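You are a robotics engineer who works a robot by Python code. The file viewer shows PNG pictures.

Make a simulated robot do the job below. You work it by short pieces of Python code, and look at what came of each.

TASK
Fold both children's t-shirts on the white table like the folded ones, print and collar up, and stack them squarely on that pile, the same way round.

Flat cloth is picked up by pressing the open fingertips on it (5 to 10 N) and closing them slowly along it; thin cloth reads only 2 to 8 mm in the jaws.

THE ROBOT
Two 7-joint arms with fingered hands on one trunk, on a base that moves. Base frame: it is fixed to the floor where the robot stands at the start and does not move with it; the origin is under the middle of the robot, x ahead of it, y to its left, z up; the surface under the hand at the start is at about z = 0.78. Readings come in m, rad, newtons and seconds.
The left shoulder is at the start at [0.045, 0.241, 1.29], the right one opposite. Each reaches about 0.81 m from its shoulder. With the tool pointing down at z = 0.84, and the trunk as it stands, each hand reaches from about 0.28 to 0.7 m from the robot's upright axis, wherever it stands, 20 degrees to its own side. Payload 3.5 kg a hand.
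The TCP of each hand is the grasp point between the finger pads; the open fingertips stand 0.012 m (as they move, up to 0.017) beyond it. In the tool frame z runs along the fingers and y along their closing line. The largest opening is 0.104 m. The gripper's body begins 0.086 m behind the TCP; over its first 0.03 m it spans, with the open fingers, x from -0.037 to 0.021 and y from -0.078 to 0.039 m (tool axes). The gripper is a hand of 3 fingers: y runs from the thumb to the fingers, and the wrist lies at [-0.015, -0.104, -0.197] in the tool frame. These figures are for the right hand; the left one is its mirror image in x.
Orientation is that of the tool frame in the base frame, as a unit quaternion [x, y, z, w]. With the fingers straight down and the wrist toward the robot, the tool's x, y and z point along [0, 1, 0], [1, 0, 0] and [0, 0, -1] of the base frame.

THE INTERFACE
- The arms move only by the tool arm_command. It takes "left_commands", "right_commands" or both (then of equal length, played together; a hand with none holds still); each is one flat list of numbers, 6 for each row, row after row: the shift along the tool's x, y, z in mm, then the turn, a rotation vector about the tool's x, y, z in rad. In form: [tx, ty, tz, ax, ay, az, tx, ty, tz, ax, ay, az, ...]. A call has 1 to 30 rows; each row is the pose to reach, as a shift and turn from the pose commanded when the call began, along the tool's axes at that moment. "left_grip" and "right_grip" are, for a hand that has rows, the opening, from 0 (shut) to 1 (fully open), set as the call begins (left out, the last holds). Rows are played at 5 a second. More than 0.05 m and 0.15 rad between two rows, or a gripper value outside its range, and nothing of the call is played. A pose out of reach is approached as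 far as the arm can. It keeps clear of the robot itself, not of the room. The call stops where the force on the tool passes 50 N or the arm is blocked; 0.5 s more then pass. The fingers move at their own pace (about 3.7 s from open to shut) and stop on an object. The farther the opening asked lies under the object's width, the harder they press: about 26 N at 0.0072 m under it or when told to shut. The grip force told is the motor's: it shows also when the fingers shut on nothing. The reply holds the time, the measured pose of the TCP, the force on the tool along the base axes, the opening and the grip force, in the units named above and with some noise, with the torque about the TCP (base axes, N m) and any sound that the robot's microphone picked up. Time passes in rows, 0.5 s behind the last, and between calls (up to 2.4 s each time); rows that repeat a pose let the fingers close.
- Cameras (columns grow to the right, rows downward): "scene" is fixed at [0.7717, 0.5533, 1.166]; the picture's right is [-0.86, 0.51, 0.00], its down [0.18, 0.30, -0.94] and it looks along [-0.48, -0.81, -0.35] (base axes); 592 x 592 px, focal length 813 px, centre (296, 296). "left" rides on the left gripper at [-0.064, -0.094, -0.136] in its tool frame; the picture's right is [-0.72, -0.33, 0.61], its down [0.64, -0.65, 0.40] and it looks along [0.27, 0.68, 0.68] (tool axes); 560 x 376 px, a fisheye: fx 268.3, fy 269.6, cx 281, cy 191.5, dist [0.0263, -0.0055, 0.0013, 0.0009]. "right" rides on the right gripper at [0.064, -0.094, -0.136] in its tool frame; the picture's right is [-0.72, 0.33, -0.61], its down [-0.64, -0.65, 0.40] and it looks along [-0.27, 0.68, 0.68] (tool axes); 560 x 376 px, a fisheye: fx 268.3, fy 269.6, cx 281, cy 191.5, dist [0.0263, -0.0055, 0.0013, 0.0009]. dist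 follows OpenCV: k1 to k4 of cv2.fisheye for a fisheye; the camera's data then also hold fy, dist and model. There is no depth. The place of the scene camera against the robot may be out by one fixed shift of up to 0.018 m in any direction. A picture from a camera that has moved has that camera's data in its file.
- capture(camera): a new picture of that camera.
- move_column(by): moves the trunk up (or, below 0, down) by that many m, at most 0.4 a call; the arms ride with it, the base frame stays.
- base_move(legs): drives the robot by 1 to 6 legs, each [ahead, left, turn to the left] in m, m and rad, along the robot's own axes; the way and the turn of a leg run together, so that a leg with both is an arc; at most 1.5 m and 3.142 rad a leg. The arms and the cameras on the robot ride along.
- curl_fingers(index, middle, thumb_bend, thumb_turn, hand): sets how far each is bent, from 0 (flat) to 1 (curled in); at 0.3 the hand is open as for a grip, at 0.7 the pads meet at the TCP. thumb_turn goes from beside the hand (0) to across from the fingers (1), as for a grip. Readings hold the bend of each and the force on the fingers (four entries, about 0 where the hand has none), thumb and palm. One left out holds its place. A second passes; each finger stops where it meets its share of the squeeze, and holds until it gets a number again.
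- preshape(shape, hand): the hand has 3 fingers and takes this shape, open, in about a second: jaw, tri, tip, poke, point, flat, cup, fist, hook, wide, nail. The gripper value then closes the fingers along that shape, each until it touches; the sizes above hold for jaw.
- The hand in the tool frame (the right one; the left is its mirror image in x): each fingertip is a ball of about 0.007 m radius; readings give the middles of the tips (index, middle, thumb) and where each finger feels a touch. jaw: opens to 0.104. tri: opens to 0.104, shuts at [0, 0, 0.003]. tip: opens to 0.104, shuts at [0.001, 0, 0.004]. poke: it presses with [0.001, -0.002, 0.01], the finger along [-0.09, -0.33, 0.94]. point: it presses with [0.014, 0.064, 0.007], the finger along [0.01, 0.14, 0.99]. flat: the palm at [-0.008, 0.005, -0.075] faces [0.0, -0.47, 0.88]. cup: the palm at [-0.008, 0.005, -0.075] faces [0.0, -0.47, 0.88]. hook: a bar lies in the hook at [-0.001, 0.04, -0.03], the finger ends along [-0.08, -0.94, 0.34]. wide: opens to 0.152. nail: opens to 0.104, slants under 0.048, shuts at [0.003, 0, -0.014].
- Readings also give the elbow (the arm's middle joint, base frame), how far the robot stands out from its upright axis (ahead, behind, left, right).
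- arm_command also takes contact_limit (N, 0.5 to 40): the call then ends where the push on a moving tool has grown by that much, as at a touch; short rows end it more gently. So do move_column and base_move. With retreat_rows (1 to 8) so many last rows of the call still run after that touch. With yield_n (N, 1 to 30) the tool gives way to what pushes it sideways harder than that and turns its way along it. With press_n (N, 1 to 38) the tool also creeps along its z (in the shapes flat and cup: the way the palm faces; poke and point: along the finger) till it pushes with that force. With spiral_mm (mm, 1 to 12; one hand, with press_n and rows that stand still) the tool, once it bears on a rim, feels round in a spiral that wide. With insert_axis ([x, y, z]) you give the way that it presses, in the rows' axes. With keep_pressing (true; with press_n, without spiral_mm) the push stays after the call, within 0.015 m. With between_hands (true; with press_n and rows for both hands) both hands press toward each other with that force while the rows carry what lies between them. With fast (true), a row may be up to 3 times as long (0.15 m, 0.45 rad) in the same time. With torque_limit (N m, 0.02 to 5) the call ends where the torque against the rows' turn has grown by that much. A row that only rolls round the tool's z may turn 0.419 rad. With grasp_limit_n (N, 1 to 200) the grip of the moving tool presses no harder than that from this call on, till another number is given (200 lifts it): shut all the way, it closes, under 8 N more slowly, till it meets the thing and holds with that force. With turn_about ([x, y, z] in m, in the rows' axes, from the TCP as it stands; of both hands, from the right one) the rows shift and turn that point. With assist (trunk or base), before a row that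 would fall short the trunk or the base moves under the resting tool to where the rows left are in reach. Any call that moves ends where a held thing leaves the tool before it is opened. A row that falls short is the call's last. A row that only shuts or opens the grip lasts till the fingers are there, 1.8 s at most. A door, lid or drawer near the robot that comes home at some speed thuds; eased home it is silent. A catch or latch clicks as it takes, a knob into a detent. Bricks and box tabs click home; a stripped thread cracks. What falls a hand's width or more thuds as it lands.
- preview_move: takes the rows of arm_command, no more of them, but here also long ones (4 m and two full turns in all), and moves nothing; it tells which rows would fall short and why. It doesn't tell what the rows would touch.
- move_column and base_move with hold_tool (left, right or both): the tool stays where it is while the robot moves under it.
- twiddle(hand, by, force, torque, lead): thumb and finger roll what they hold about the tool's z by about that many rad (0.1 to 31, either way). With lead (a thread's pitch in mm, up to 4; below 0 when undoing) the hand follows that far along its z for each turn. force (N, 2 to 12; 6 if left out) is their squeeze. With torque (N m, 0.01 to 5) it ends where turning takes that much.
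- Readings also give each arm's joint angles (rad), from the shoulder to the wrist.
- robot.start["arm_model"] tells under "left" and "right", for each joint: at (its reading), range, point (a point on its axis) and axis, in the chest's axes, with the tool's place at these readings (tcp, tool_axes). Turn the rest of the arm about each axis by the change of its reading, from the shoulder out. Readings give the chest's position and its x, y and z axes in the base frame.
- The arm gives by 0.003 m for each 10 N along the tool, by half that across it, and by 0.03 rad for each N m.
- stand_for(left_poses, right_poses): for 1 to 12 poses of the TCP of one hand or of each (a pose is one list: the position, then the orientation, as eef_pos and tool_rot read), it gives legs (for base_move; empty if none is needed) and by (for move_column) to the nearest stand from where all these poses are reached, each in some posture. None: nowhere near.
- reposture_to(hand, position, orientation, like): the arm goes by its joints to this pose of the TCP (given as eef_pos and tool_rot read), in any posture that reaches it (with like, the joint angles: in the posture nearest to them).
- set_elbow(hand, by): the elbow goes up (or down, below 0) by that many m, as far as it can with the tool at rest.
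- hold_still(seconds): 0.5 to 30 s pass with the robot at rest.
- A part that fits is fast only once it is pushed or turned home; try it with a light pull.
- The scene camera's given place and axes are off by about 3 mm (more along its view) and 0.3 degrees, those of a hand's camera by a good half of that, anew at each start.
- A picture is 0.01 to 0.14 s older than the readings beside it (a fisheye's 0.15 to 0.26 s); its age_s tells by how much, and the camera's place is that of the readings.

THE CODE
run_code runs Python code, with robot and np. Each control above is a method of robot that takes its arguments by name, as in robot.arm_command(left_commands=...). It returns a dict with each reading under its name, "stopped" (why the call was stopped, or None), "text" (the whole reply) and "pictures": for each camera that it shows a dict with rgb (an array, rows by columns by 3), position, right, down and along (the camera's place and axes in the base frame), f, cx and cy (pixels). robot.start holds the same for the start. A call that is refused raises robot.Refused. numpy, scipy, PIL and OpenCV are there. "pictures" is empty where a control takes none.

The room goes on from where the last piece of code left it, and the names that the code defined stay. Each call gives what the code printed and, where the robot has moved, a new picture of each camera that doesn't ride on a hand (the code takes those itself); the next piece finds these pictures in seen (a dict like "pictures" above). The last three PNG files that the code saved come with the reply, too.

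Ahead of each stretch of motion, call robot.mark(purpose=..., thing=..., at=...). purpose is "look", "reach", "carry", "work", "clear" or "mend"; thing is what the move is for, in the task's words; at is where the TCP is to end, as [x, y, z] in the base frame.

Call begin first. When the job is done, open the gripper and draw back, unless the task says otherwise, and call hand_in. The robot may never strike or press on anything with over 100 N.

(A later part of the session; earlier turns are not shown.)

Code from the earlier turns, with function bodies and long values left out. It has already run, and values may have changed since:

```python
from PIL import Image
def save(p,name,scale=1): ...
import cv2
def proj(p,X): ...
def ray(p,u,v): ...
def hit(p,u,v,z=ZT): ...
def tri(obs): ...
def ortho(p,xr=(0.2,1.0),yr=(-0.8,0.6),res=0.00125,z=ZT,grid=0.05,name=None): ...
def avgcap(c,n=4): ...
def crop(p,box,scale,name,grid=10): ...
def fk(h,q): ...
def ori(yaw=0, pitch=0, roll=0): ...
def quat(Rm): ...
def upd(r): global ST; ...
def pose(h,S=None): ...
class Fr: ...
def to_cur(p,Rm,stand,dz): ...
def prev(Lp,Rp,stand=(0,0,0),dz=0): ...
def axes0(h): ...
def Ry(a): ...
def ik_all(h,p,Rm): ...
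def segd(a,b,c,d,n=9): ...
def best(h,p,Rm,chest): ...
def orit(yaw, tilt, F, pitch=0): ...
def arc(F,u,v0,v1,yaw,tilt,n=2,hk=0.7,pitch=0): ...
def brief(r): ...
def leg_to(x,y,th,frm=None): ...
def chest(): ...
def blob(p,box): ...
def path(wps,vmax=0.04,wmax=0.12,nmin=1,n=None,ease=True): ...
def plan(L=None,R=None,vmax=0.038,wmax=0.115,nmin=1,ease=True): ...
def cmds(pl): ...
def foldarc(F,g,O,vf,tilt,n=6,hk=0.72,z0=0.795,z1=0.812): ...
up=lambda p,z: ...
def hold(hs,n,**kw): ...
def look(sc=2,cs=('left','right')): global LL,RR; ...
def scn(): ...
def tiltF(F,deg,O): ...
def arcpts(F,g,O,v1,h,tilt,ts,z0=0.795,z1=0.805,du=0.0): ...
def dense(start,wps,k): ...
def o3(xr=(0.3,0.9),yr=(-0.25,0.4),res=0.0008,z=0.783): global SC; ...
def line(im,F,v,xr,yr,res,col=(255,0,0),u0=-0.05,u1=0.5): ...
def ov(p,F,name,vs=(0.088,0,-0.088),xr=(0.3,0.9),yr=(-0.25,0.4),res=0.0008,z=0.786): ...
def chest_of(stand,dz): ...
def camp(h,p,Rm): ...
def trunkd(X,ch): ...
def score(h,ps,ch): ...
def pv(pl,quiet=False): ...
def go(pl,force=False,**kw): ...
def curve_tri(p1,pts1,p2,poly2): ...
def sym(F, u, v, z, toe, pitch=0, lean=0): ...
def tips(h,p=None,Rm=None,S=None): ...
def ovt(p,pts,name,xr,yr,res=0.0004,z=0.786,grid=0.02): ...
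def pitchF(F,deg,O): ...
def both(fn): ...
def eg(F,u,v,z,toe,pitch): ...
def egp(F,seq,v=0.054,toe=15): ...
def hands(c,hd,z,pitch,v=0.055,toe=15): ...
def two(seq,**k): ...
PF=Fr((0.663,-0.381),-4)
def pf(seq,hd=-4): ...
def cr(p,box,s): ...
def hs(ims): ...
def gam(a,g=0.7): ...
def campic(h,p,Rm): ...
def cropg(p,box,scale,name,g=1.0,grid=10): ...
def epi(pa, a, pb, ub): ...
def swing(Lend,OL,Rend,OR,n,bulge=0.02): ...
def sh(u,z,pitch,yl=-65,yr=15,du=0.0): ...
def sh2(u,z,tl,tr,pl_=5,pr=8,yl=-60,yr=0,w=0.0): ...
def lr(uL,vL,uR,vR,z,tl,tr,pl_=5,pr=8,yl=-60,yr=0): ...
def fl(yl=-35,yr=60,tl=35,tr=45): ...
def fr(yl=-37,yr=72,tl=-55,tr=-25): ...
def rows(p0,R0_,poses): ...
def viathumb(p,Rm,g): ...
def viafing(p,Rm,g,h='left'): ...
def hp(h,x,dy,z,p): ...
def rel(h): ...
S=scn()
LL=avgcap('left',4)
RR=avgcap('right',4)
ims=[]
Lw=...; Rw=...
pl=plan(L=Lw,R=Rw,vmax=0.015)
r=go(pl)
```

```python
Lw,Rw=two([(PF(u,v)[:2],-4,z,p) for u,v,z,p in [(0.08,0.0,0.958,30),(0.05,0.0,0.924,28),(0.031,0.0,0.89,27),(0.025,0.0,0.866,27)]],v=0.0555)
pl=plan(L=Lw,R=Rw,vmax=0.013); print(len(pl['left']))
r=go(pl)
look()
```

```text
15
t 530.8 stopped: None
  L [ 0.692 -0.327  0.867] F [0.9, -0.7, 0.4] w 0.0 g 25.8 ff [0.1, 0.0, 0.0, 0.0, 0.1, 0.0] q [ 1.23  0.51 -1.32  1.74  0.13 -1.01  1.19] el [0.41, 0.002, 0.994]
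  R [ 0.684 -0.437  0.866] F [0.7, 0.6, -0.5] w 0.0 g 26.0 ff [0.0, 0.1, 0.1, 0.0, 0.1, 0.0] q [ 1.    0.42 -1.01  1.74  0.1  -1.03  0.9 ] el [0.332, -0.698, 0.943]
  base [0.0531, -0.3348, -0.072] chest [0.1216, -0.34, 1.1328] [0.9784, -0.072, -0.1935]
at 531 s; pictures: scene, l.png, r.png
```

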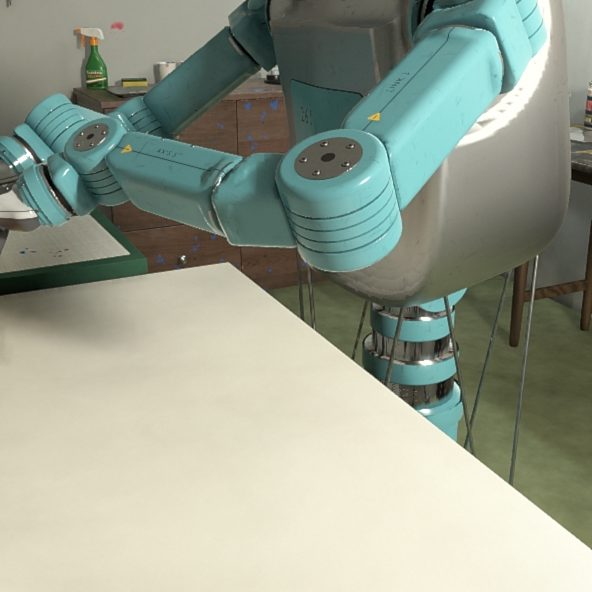

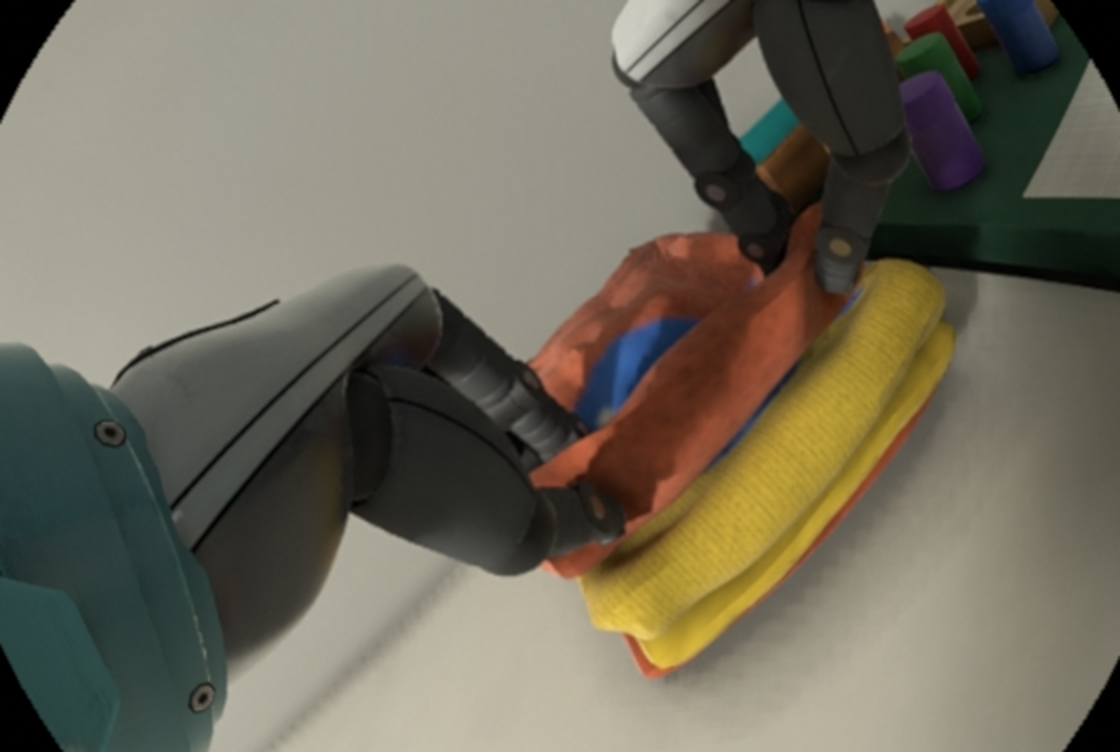

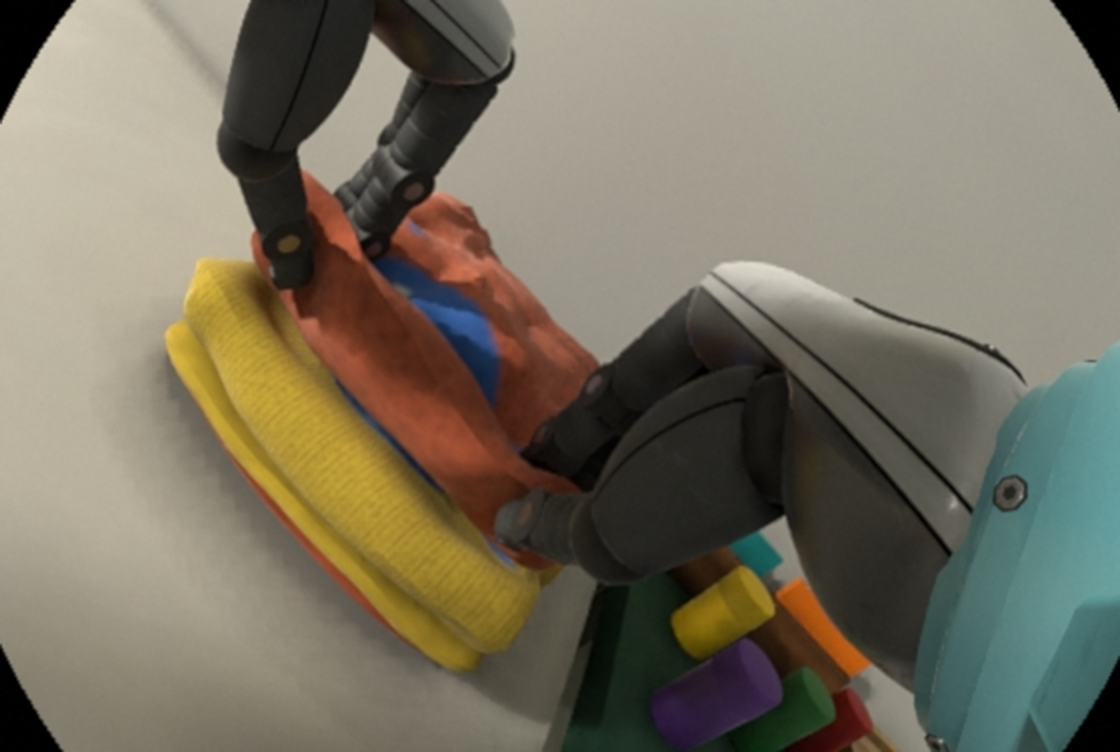

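```python
LL=avgcap('left',4); RR=avgcap('right',4)
cropg(LL,(255,95,495,350),4,'l.png',g=0.8); cropg(RR,(70,75,320,345),4,'r.png',g=0.8)
for nm,obs in dict(yl=[(LL,297,313),(RR,100,130)],yr=[(LL,468,145),(RR,250,325)],eye=[(LL,303,208),(RR,201,146)],ocl=[(LL,283,288),(RR,126,118)],y2l=[(LL,330,333),(RR,84,165)]).items():
    X,e=tri(obs); print(nm,X,PF.inv(X),np.round(e,4))
```

```text
yl [ 0.671 -0.297  0.839] [0.002 0.084] [0. 0.]
yr [ 0.661 -0.466  0.822] [ 0.004 -0.085] [0.001 0.001]
eye [ 0.72  -0.352  0.865] [0.055 0.033] [0. 0.]
ocl [ 0.685 -0.302  0.852] [0.017 0.08 ] [0. 0.]
y2l [ 0.671 -0.298  0.805] [0.002 0.083] [0. 0.]
at 533 s; pictures: l.png, r.png
```

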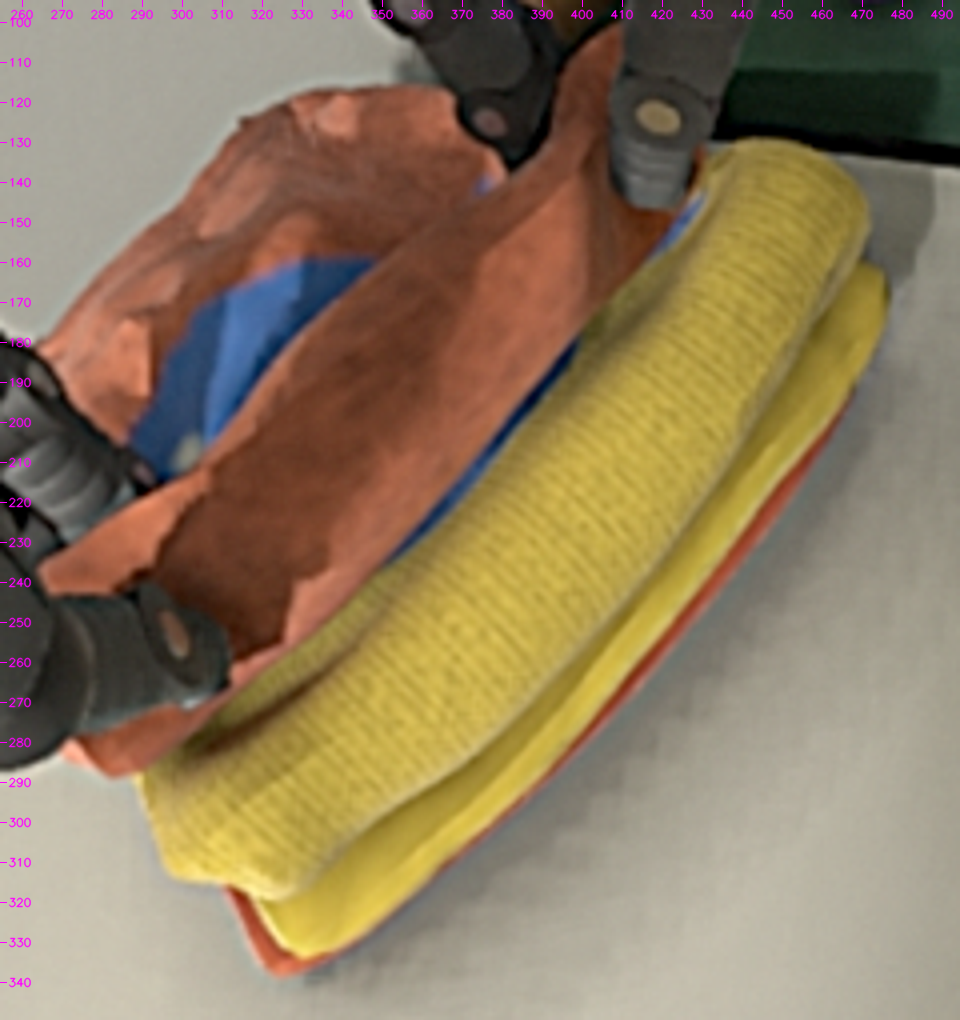

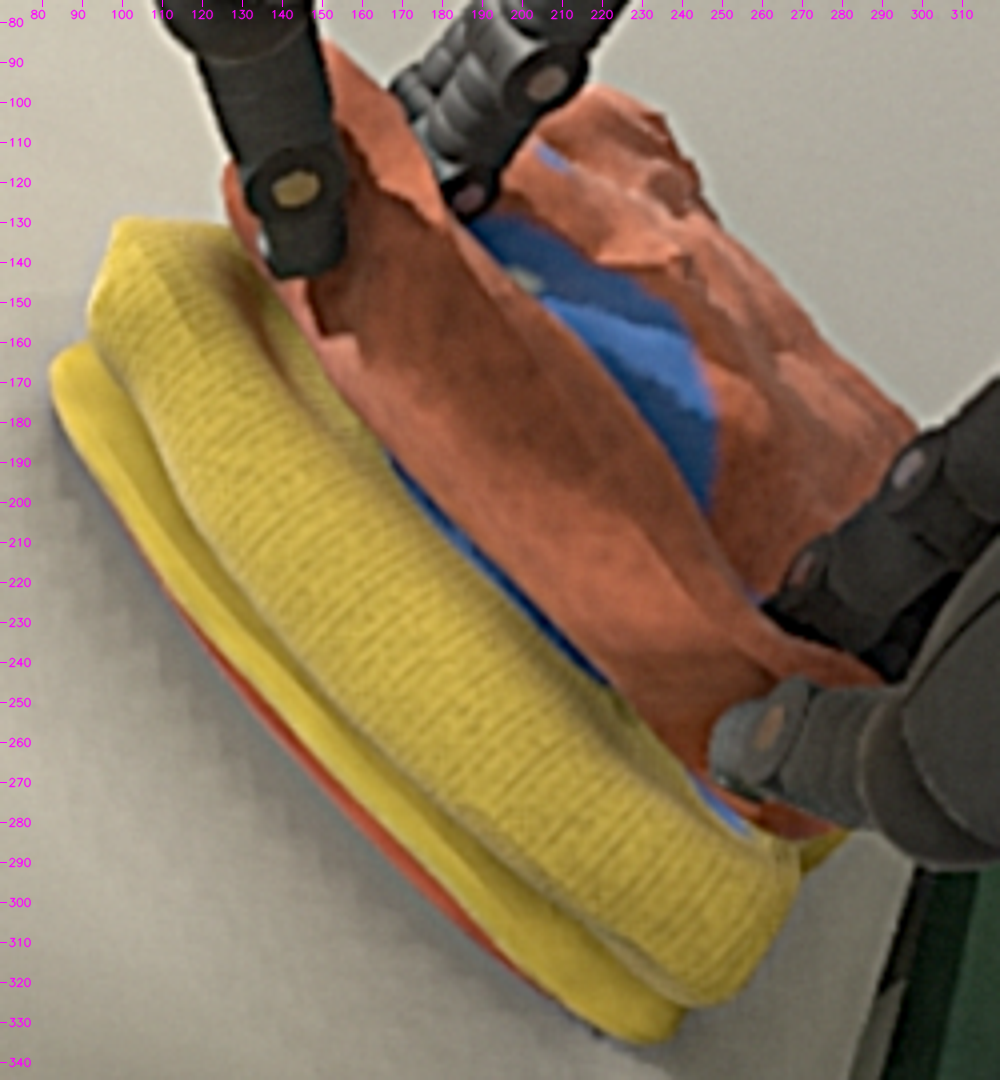

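```python
robot.mark(purpose='clear',thing='folded orange t-shirt on the pile',at=PF(-0.035,0.10,0.99).tolist())
w=[hands(PF(u,0)[:2],-4,z,p,v=v,toe=t) for u,z,p,v,t in [(0.023,0.863,26,0.0555,15),(0.019,0.862,23,0.056,15),(0.013,0.863,20,0.057,15.5),(0.005,0.864,17,0.058,16.5),(-0.004,0.866,15,0.059,17.5),(-0.013,0.868,13,0.060,18.5),(-0.022,0.872,12,0.062,19),(-0.031,0.882,11,0.065,19.5),(-0.036,0.902,10,0.07,20),(-0.037,0.928,8,0.078,20),(-0.036,0.955,6,0.087,20),(-0.035,0.978,3,0.095,20),(-0.035,0.99,0,0.10,20)]]
r=go({'left':[x[0] for x in w],'right':[x[1] for x in w]},left_grip=0.25,right_grip=0.25)
look()
def pileov(z,name='a.png',cams=None):
    ims=[]
    for p in cams or (LL,RR):
        im=ortho(p,xr=(0.6,0.96),yr=(-0.55,-0.22),res=0.0006,z=z,grid=0.05)
        pts=np.array([[( -0.22-X[1])/0.0006,(0.96-X[0])/0.0006] for X in (PF(0,0.089),PF(0,-0.089),PF(0.215,-0.089),PF(0.215,0.089))]).astype(np.int32)
        cv2.polylines(im,[pts],True,(0,255,0),1); ims.append(im)
    Image.fromarray(np.hstack(ims)).save(name)
pileov(0.865)
```

```text
t 536.4 stopped: None
  L [ 0.634 -0.279  0.991] F [0.7, -0.7, 0.2] w 0.0282 g 0.0 ff [0.0, 0.1, 0.0, 0.0, 0.0, 0.0] q [ 1.63  0.58 -1.2   1.78  1.06 -1.43  0.79] el [0.435, 0.02, 1.1029]
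  R [ 0.62  -0.478  0.989] F [-0.4, 0.8, -0.7] w 0.0274 g 0.2 ff [0.0, 0.0, 0.0, 0.1, 0.0, 0.0] q [ 1.4   0.47 -0.88  1.79  0.88 -1.62  0.64] el [0.381, -0.718, 1.046]
  base [0.0531, -0.3348, -0.072] chest [0.1216, -0.3399, 1.1324] [0.9784, -0.072, -0.1939]
at 536 s; pictures: scene, l.png, r.png, a.png
```

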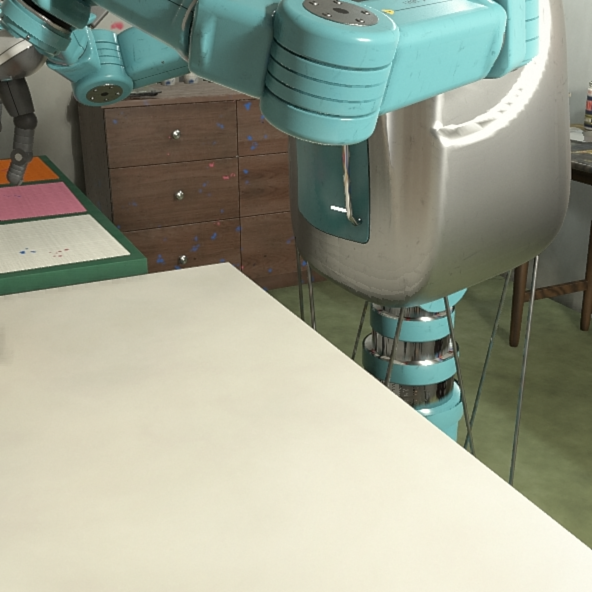

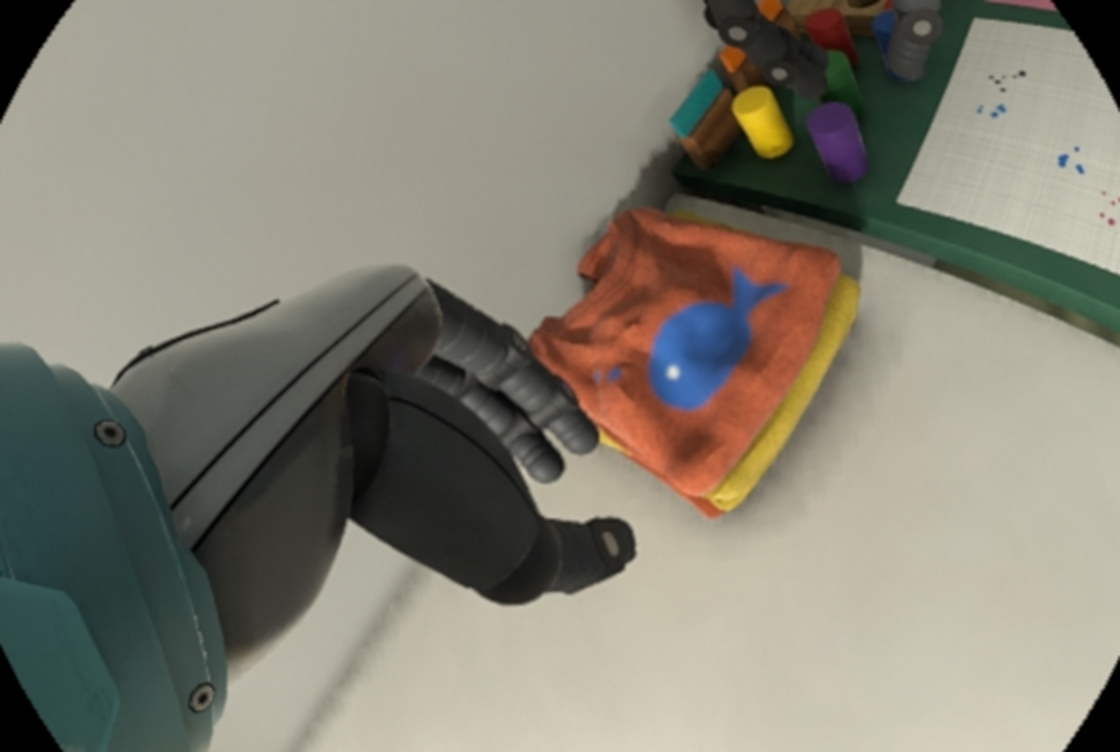

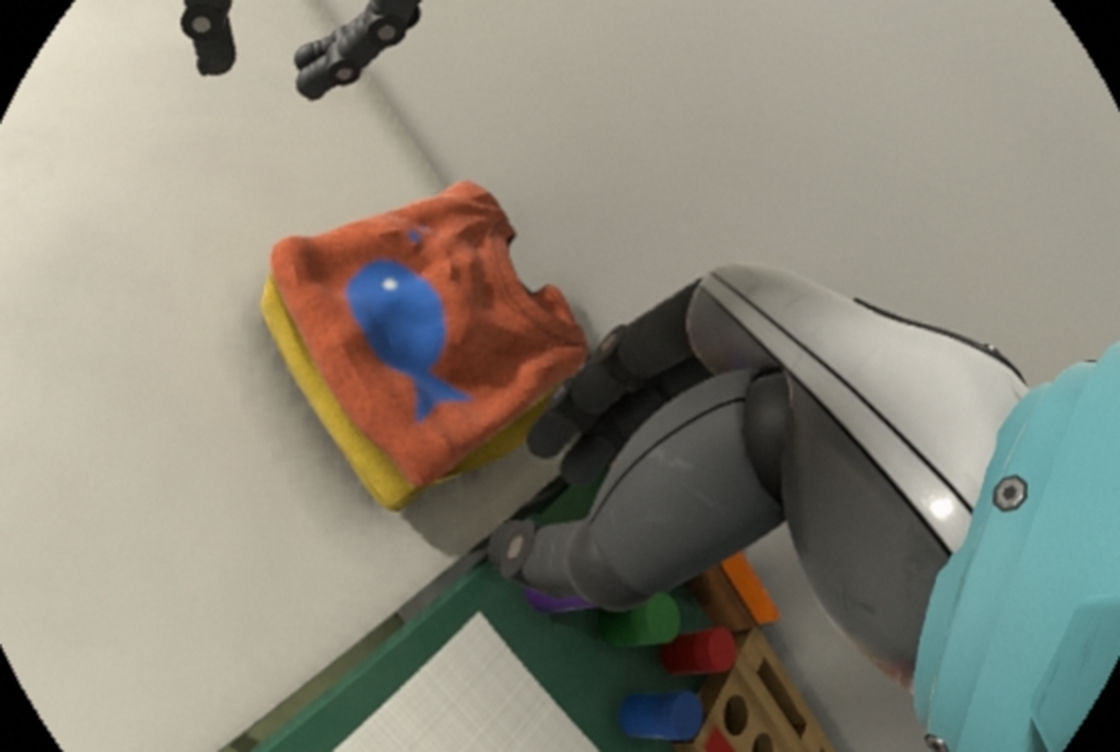

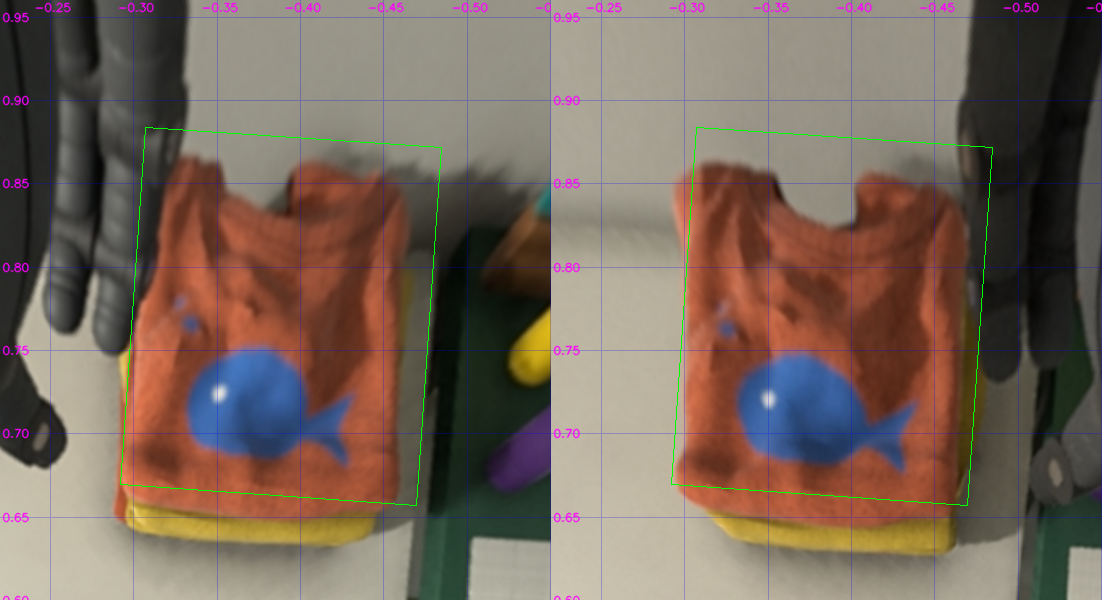

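```python
LL=avgcap('left',8); RR=avgcap('right',8)
cropg(LL,(255,90,440,270),6,'l.png',g=0.75); cropg(RR,(120,80,305,265),6,'r.png',g=0.75)
for nm,obs in dict(eye=[(LL,336.5,186.5),(RR,195,142)],dot=[(LL,307,187),(RR,207.5,118.5)],tail1=[(LL,366,133.5),(RR,234.5,199.5)],tail2=[(LL,394,143.5),(RR,210,211)],cornerR=[(LL,418,127),(RR,208,243)],cornerL=[(LL,347,247),(RR,137,124)],collarR=[(LL,289,137),(RR,272,143)],collarL=[(LL,278,159),(RR,257,117)],shR=[(LL,320,105),(RR,293,173)],shL=[(LL,266,169),(RR,235,91)]).items():
    X,e=tri(obs); print(nm,X,PF.inv(X),np.round(e,4))
```

```text
eye [ 0.723 -0.351  0.864] [0.057 0.034] [0.001 0.001]
dot [ 0.753 -0.332  0.877] [0.086 0.055] [0.001 0.001]
tail1 [ 0.735 -0.439  0.847] [ 0.076 -0.053] [0.003 0.003]
tail2 [ 0.686 -0.432  0.854] [ 0.026 -0.05 ] [0. 0.]
cornerR [ 0.659 -0.46   0.858] [ 0.002 -0.079] [0.004 0.004]
cornerL [ 0.671 -0.294  0.857] [0.002 0.087] [0.001 0.001]
collarR [ 0.874 -0.4    0.846] [ 0.211 -0.004] [0.003 0.003]
collarL [ 0.852 -0.354  0.865] [0.186 0.04 ] [0.002 0.002]
shR [ 0.829 -0.46   0.87 ] [ 0.171 -0.067] [0.003 0.003]
shL [ 0.789 -0.324  0.916] [0.122 0.065] [0.004 0.004]
at 536 s; pictures: l.png, r.png
```

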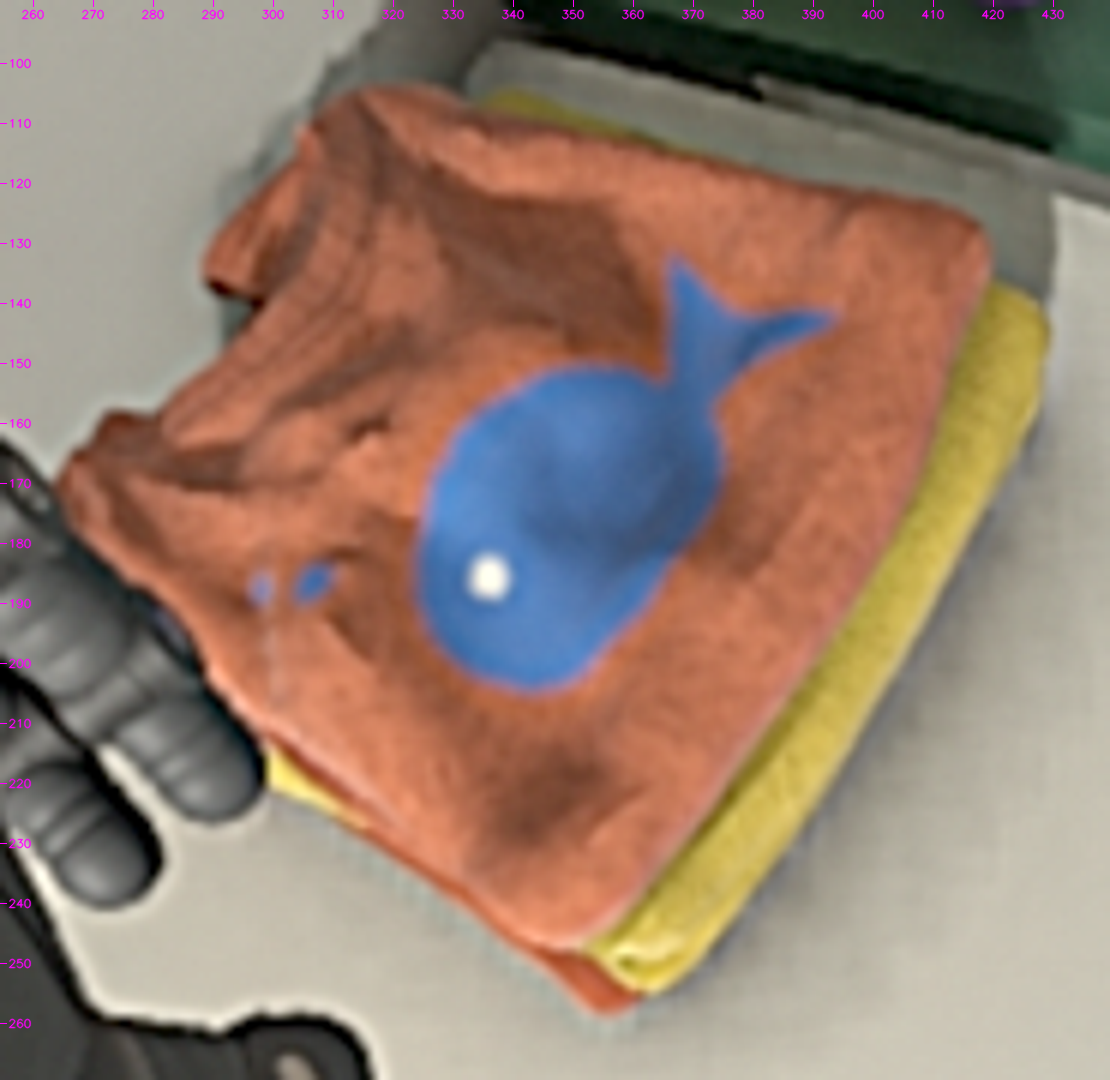

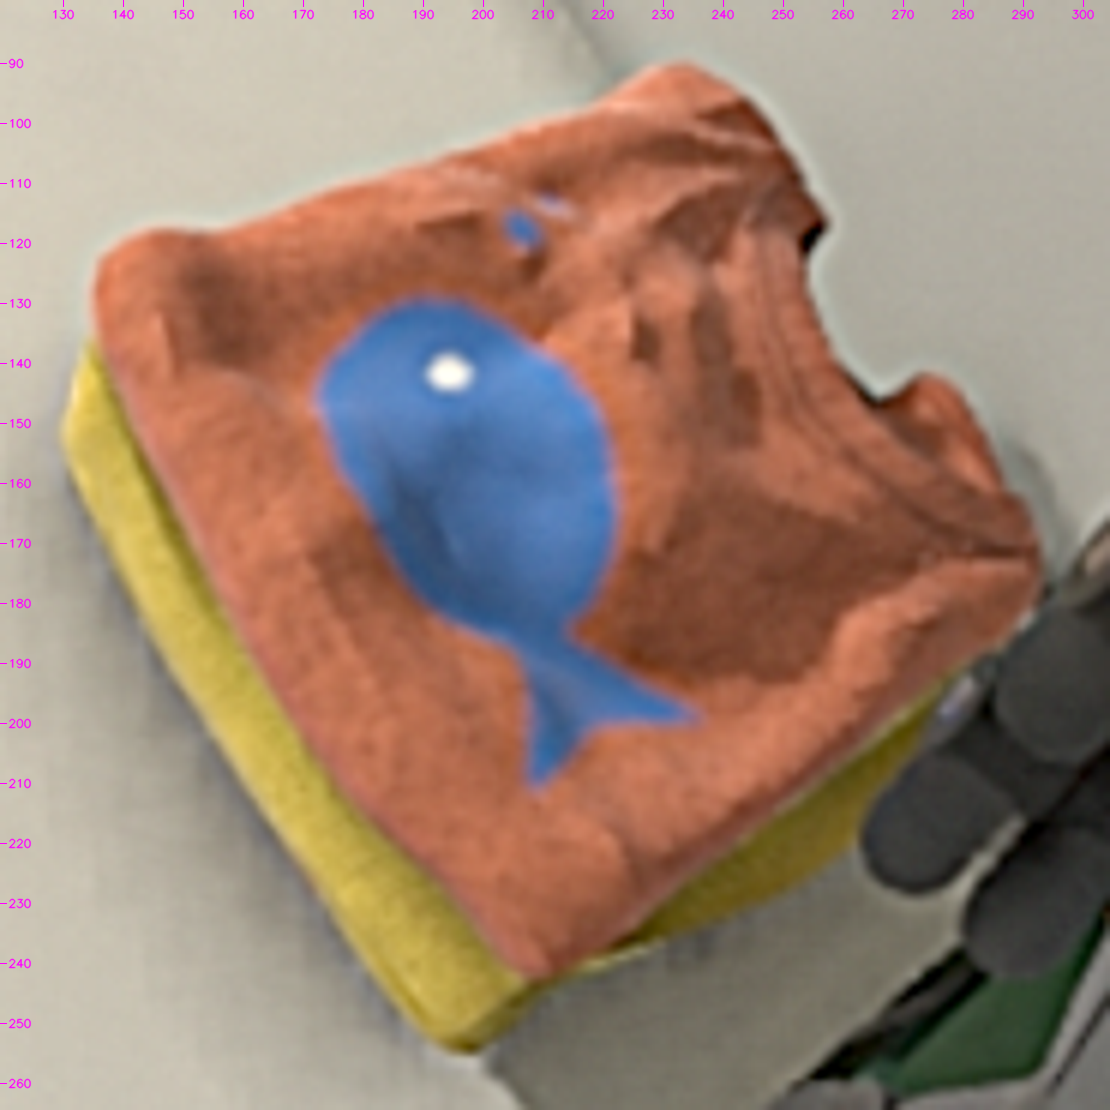

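```python
def camat(h,p,Rm):
    s=1 if h=='right' else -1
    cam=dict(RR if h=='right' else LL); cam['position']=p+Rm@np.array([0.064*s,-0.094,-0.136])
    for k,v in (('right',[-0.72,0.33*s,-0.61*s]),('down',[-0.64*s,-0.65,0.40]),('along',[-0.27*s,0.68,0.68])): cam[k]=Rm@np.array(v)
    return cam
P=np.array([PF(0,0.089,0.82),PF(0.215,0.089,0.82),PF(0.215,-0.089,0.86),PF(0.26,0,0.79)])
for p,Rm in [((0.74,-0.15,0.90),ori(-35,15)),((0.78,-0.15,0.89),ori(-45,20)),((0.78,-0.17,0.88),ori(-55,25)),((0.76,-0.15,0.88),ori(-60,15)),((0.80,-0.15,0.88),ori(-40,25))]:
    p=np.array(p); c=camat('left',p,Rm); print(p,round(score('left',[(p,Rm)],chest()),2),c['position'],proj(c,P).round().tolist())
```

```text
[ 0.74 -0.15  0.9 ] 1.06 [ 0.6   -0.13   1.007] [[478.0, 151.0], [323.0, 149.0], [359.0, 51.0], [342.0, 120.0]]
[ 0.78 -0.15  0.89] 0.55 [ 0.639 -0.1    0.986] [[498.0, 133.0], [328.0, 165.0], [354.0, 69.0], [341.0, 140.0]]
[ 0.78 -0.17  0.88] 0.33 [ 0.646 -0.09   0.964] [[475.0, 136.0], [308.0, 195.0], [330.0, 102.0], [322.0, 173.0]]
[ 0.76 -0.15  0.88] 0.3 [ 0.642 -0.073  0.987] [[429.0, 119.0], [277.0, 179.0], [289.0, 88.0], [285.0, 156.0]]
[ 0.8  -0.15  0.88] 0.5 [ 0.65  -0.107  0.964] [[537.0, 126.0], [352.0, 160.0], [384.0, 61.0], [369.0, 136.0]]
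at 536 s; pictures: none, as the robot has not moved
```

```python
tl=np.array([0.775,-0.145,0.885])
robot.mark(purpose='look',thing='the stack of t-shirts, its far end and flank',at=tl.tolist())
pl=plan(L=[(np.array([0.68,-0.19,0.96]),ori(-30,10)),(tl,ori(-40,24))],vmax=0.03)
r=go(pl)
LL=avgcap('left',8); save(LL,'l.png',2); cropg(LL,(320,20,560,200),5,'a.png',g=0.7)
```

```text
t 538.6 stopped: None
  L [ 0.776 -0.145  0.885] F [0.7, -0.3, -0.8] w 0.0282 g 0.0 ff [0.0, 0.1, 0.0, 0.1, 0.0, 0.0] q [ 1.26  0.75 -1.04  1.21  1.61 -0.58 -0.5 ] el [0.386, 0.071, 1.027]
  R [ 0.62  -0.478  0.99 ] F [0.4, 1.1, -0.4] w 0.0274 g 0.0 ff [0.0, 0.1, 0.0, 0.0, 0.0, 0.0] q [ 1.4   0.47 -0.88  1.79  0.88 -1.62  0.64] el [0.381, -0.718, 1.047]
  base [0.0532, -0.3348, -0.072] chest [0.1212, -0.34, 1.1333] [0.9786, -0.072, -0.1929]
at 539 s; pictures: scene, l.png, a.png
```

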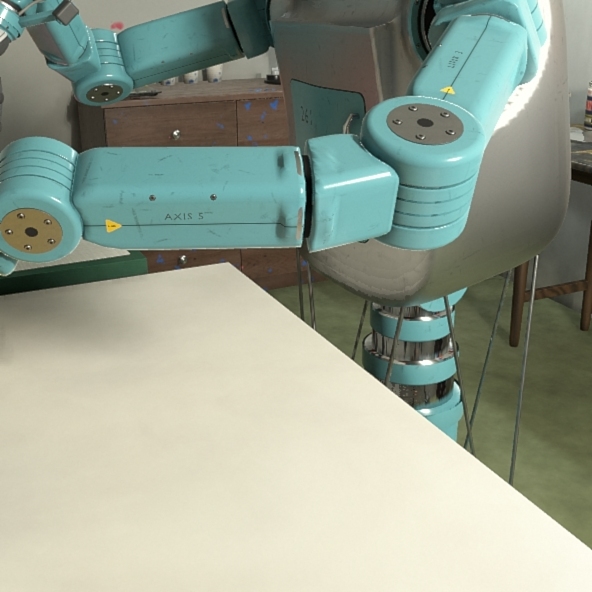

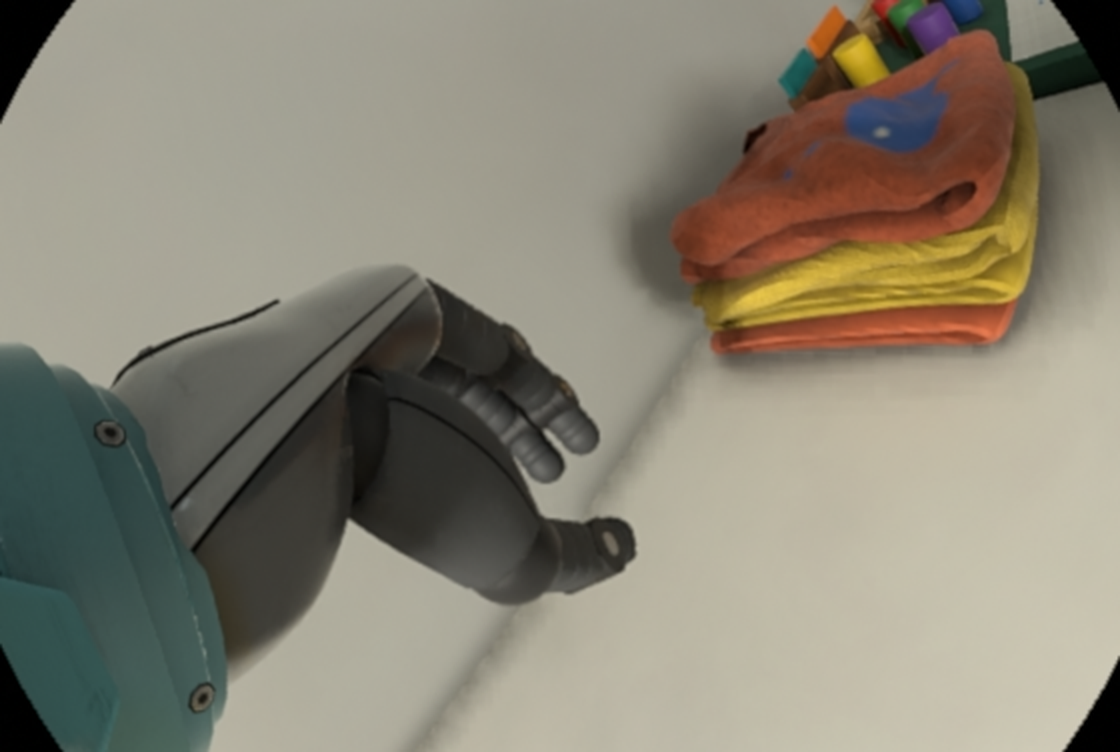

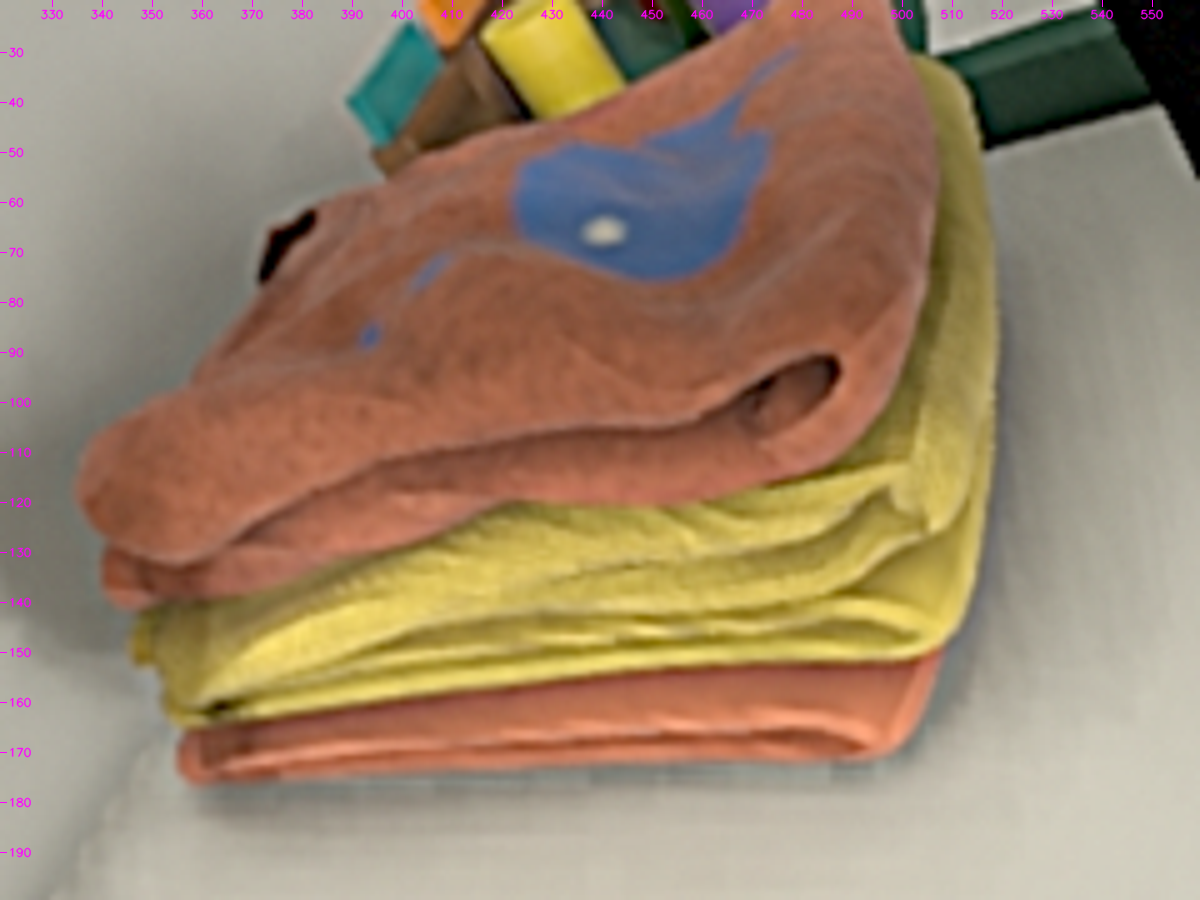

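```python
def onv(p,u,v,vv):
    d=ray(p,u,v); o=p['position']; n=np.r_[PF.v,0]; t=(vv-(o-PF(0,0))@n)/(d@n); X=o+t*d; return np.r_[PF.inv(X),X[2]].round(3)
for nm,(u,v,vv) in dict(base_far=(357,175,0.089),base_near=(500,170,0.089),y1_far=(355,164,0.086),y2_far=(347,148,0.075),hem_far=(341,139,0.075),sh_far=(336,117,0.075),sh_top=(352,99,0.06),mid_top=(410,92,0.06),mid_low=(420,120,0.08),near=(497,100,0.085),near_low=(480,114,0.085)).items(): print(nm,onv(LL,u,v,vv))
RR=avgcap('right',6)
for nm,obs in dict(eye=[(LL,440.5,66),(RR,195,142)],dot1=[(LL,405,74),(RR,207,118)],dot2=[(LL,393.5,87),(RR,211.5,113.5)],colR=[(LL,373,68),(RR,272,143)],shL=[(LL,338,110),(RR,235,91)],tail=[(LL,479,29),(RR,210,211)]).items():
    X,e=tri(obs); print(nm,X,PF.inv(X),np.round(e,4))
```

```text
base_far [0.213 0.089 0.791]
base_near [0.022 0.089 0.779]
y1_far [0.204 0.086 0.808]
y2_far [0.209 0.075 0.828]
hem_far [0.206 0.075 0.844]
sh_far [0.185 0.075 0.876]
sh_top [0.159 0.06  0.883]
mid_top [0.088 0.06  0.866]
mid_low [0.083 0.08  0.845]
near [0.002 0.085 0.85 ]
near_low [0.021 0.085 0.841]
eye [ 0.721 -0.351  0.868] [0.056 0.034] [0.002 0.002]
dot1 [ 0.75  -0.332  0.882] [0.083 0.055] [0.002 0.002]
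dot2 [ 0.766 -0.326  0.877] [0.099 0.062] [0.002 0.002]
colR [ 0.825 -0.405  0.882] [ 0.163 -0.013] [0.001 0.001]
shL [ 0.827 -0.306  0.886] [0.159 0.086] [0.003 0.003]
tail [ 0.683 -0.432  0.861] [ 0.024 -0.049] [0.001 0.001]
at 539 s; pictures: none, as the robot has not moved
```

```python
tl=np.array([0.56,-0.19,1.0]); tr=np.array([0.53,-0.47,1.01])
robot.mark(purpose='clear',thing='the finished stack of t-shirts',at=tl.tolist())
pl=plan(L=[(np.array([0.70,-0.15,0.94]),ori(-35,17)),(tl,ori(-22,8))],R=[(tr,ori(14,6))],vmax=0.024)
print(len(pl['left']))
r=go(pl,left_grip=1.0,right_grip=1.0)
r=upd(robot.hold_still(seconds=1.5)); brief(r)
look()
pileov(0.86)
```

```text
13
t 541.6 stopped: None
  L [ 0.56  -0.189  1.   ] F [0.8, -0.7, -0.5] w 0.0971 g 0.1 ff [0.0, 0.0, 0.1, 0.1, 0.0, 0.0] q [ 1.54  1.02 -1.11  2.3   1.03 -1.37  0.93] el [0.355, 0.128, 1.101]
  R [ 0.53 -0.47  1.01] F [0.3, -0.1, -0.5] w 0.1023 g 0.0 ff [0.0, 0.0, 0.0, 0.0, 0.0, 0.0] q [ 1.37  0.58 -0.87  2.24  0.87 -1.78  0.95] el [0.364, -0.745, 1.044]
  base [0.0531, -0.3348, -0.072] chest [0.1216, -0.34, 1.1327] [0.9784, -0.072, -0.1937]
t 543.1 stopped: None
  L [ 0.56  -0.189  1.   ] F [0.9, -0.5, -0.9] w 0.0971 g 0.0 ff [0.1, 0.1, 0.0, 0.0, 0.1, 0.0] q [ 1.54  1.02 -1.11  2.3   1.03 -1.37  0.92] el [0.355, 0.128, 1.101]
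  R [ 0.53 -0.47  1.01] F [0.0, 0.4, -0.1] w 0.1023 g 0.0 ff [0.0, 0.0, 0.1, 0.0, 0.1, 0.1] q [ 1.37  0.58 -0.87  2.24  0.87 -1.78  0.95] el [0.364, -0.745, 1.044]
  base [0.0531, -0.3348, -0.072] chest [0.1216, -0.34, 1.1327] [0.9784, -0.072, -0.1937]
at 543 s; pictures: scene, l.png, r.png, a.png
```

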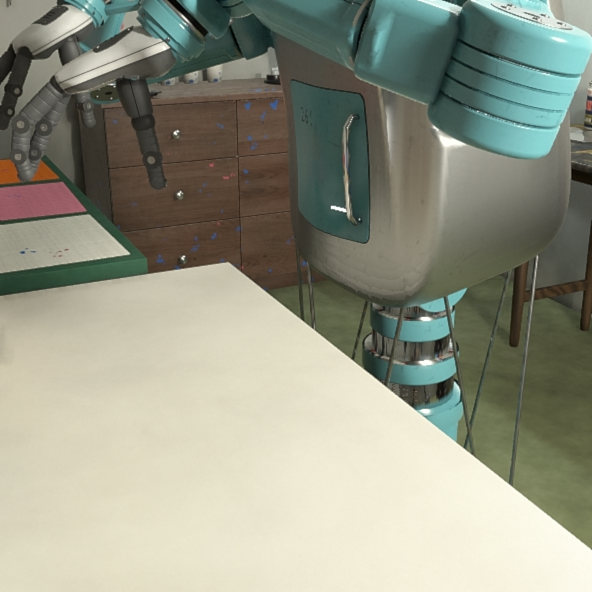

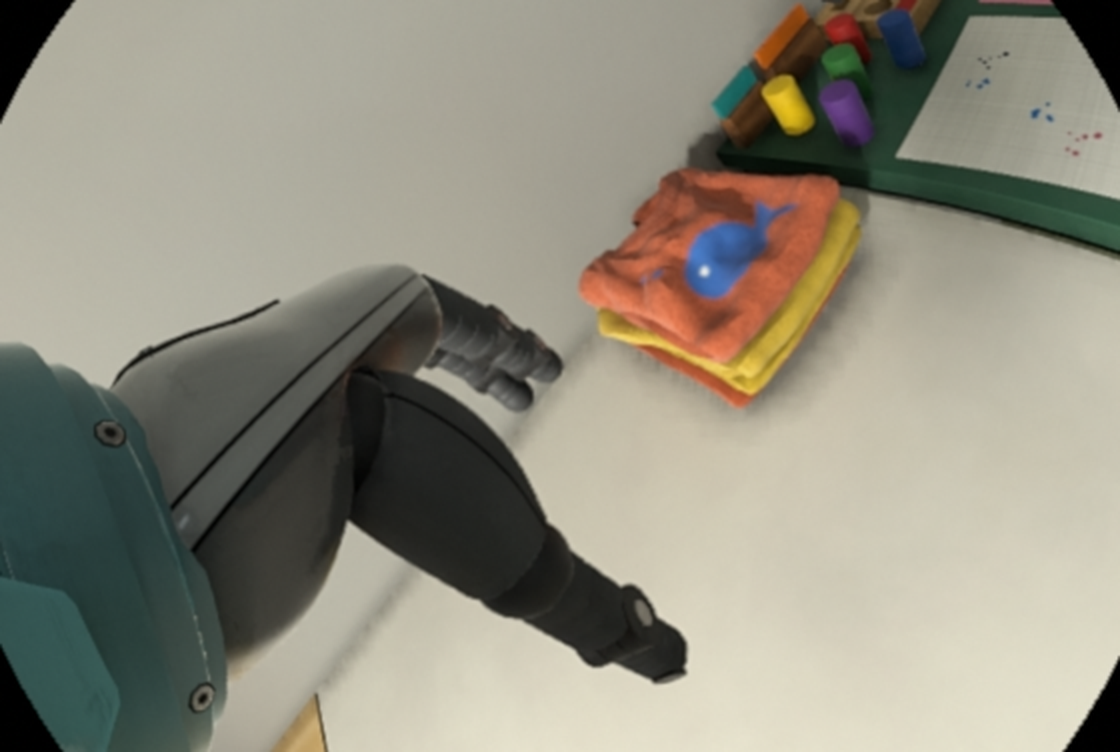

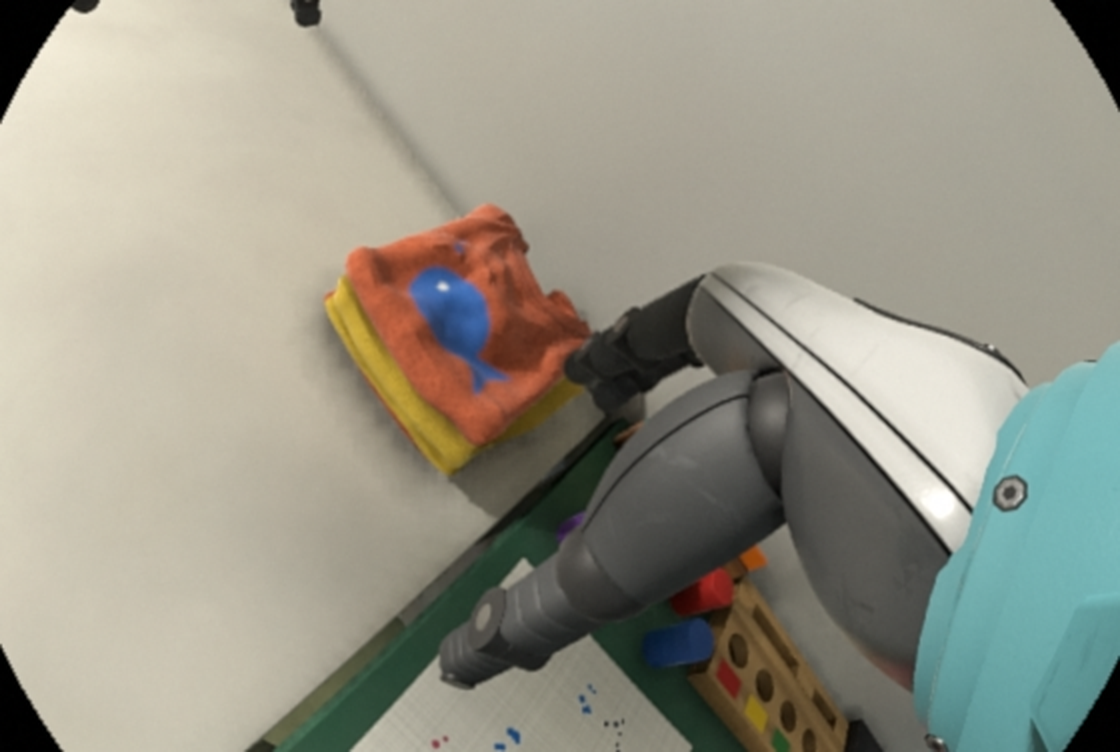

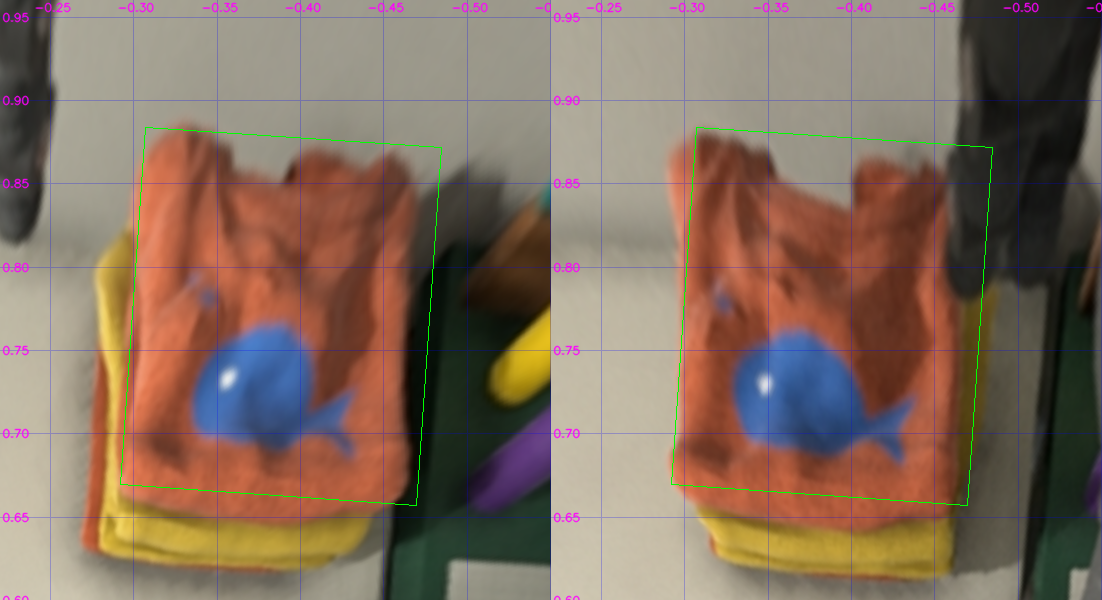

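Request:
hand_in()

```text
Handed in.
```

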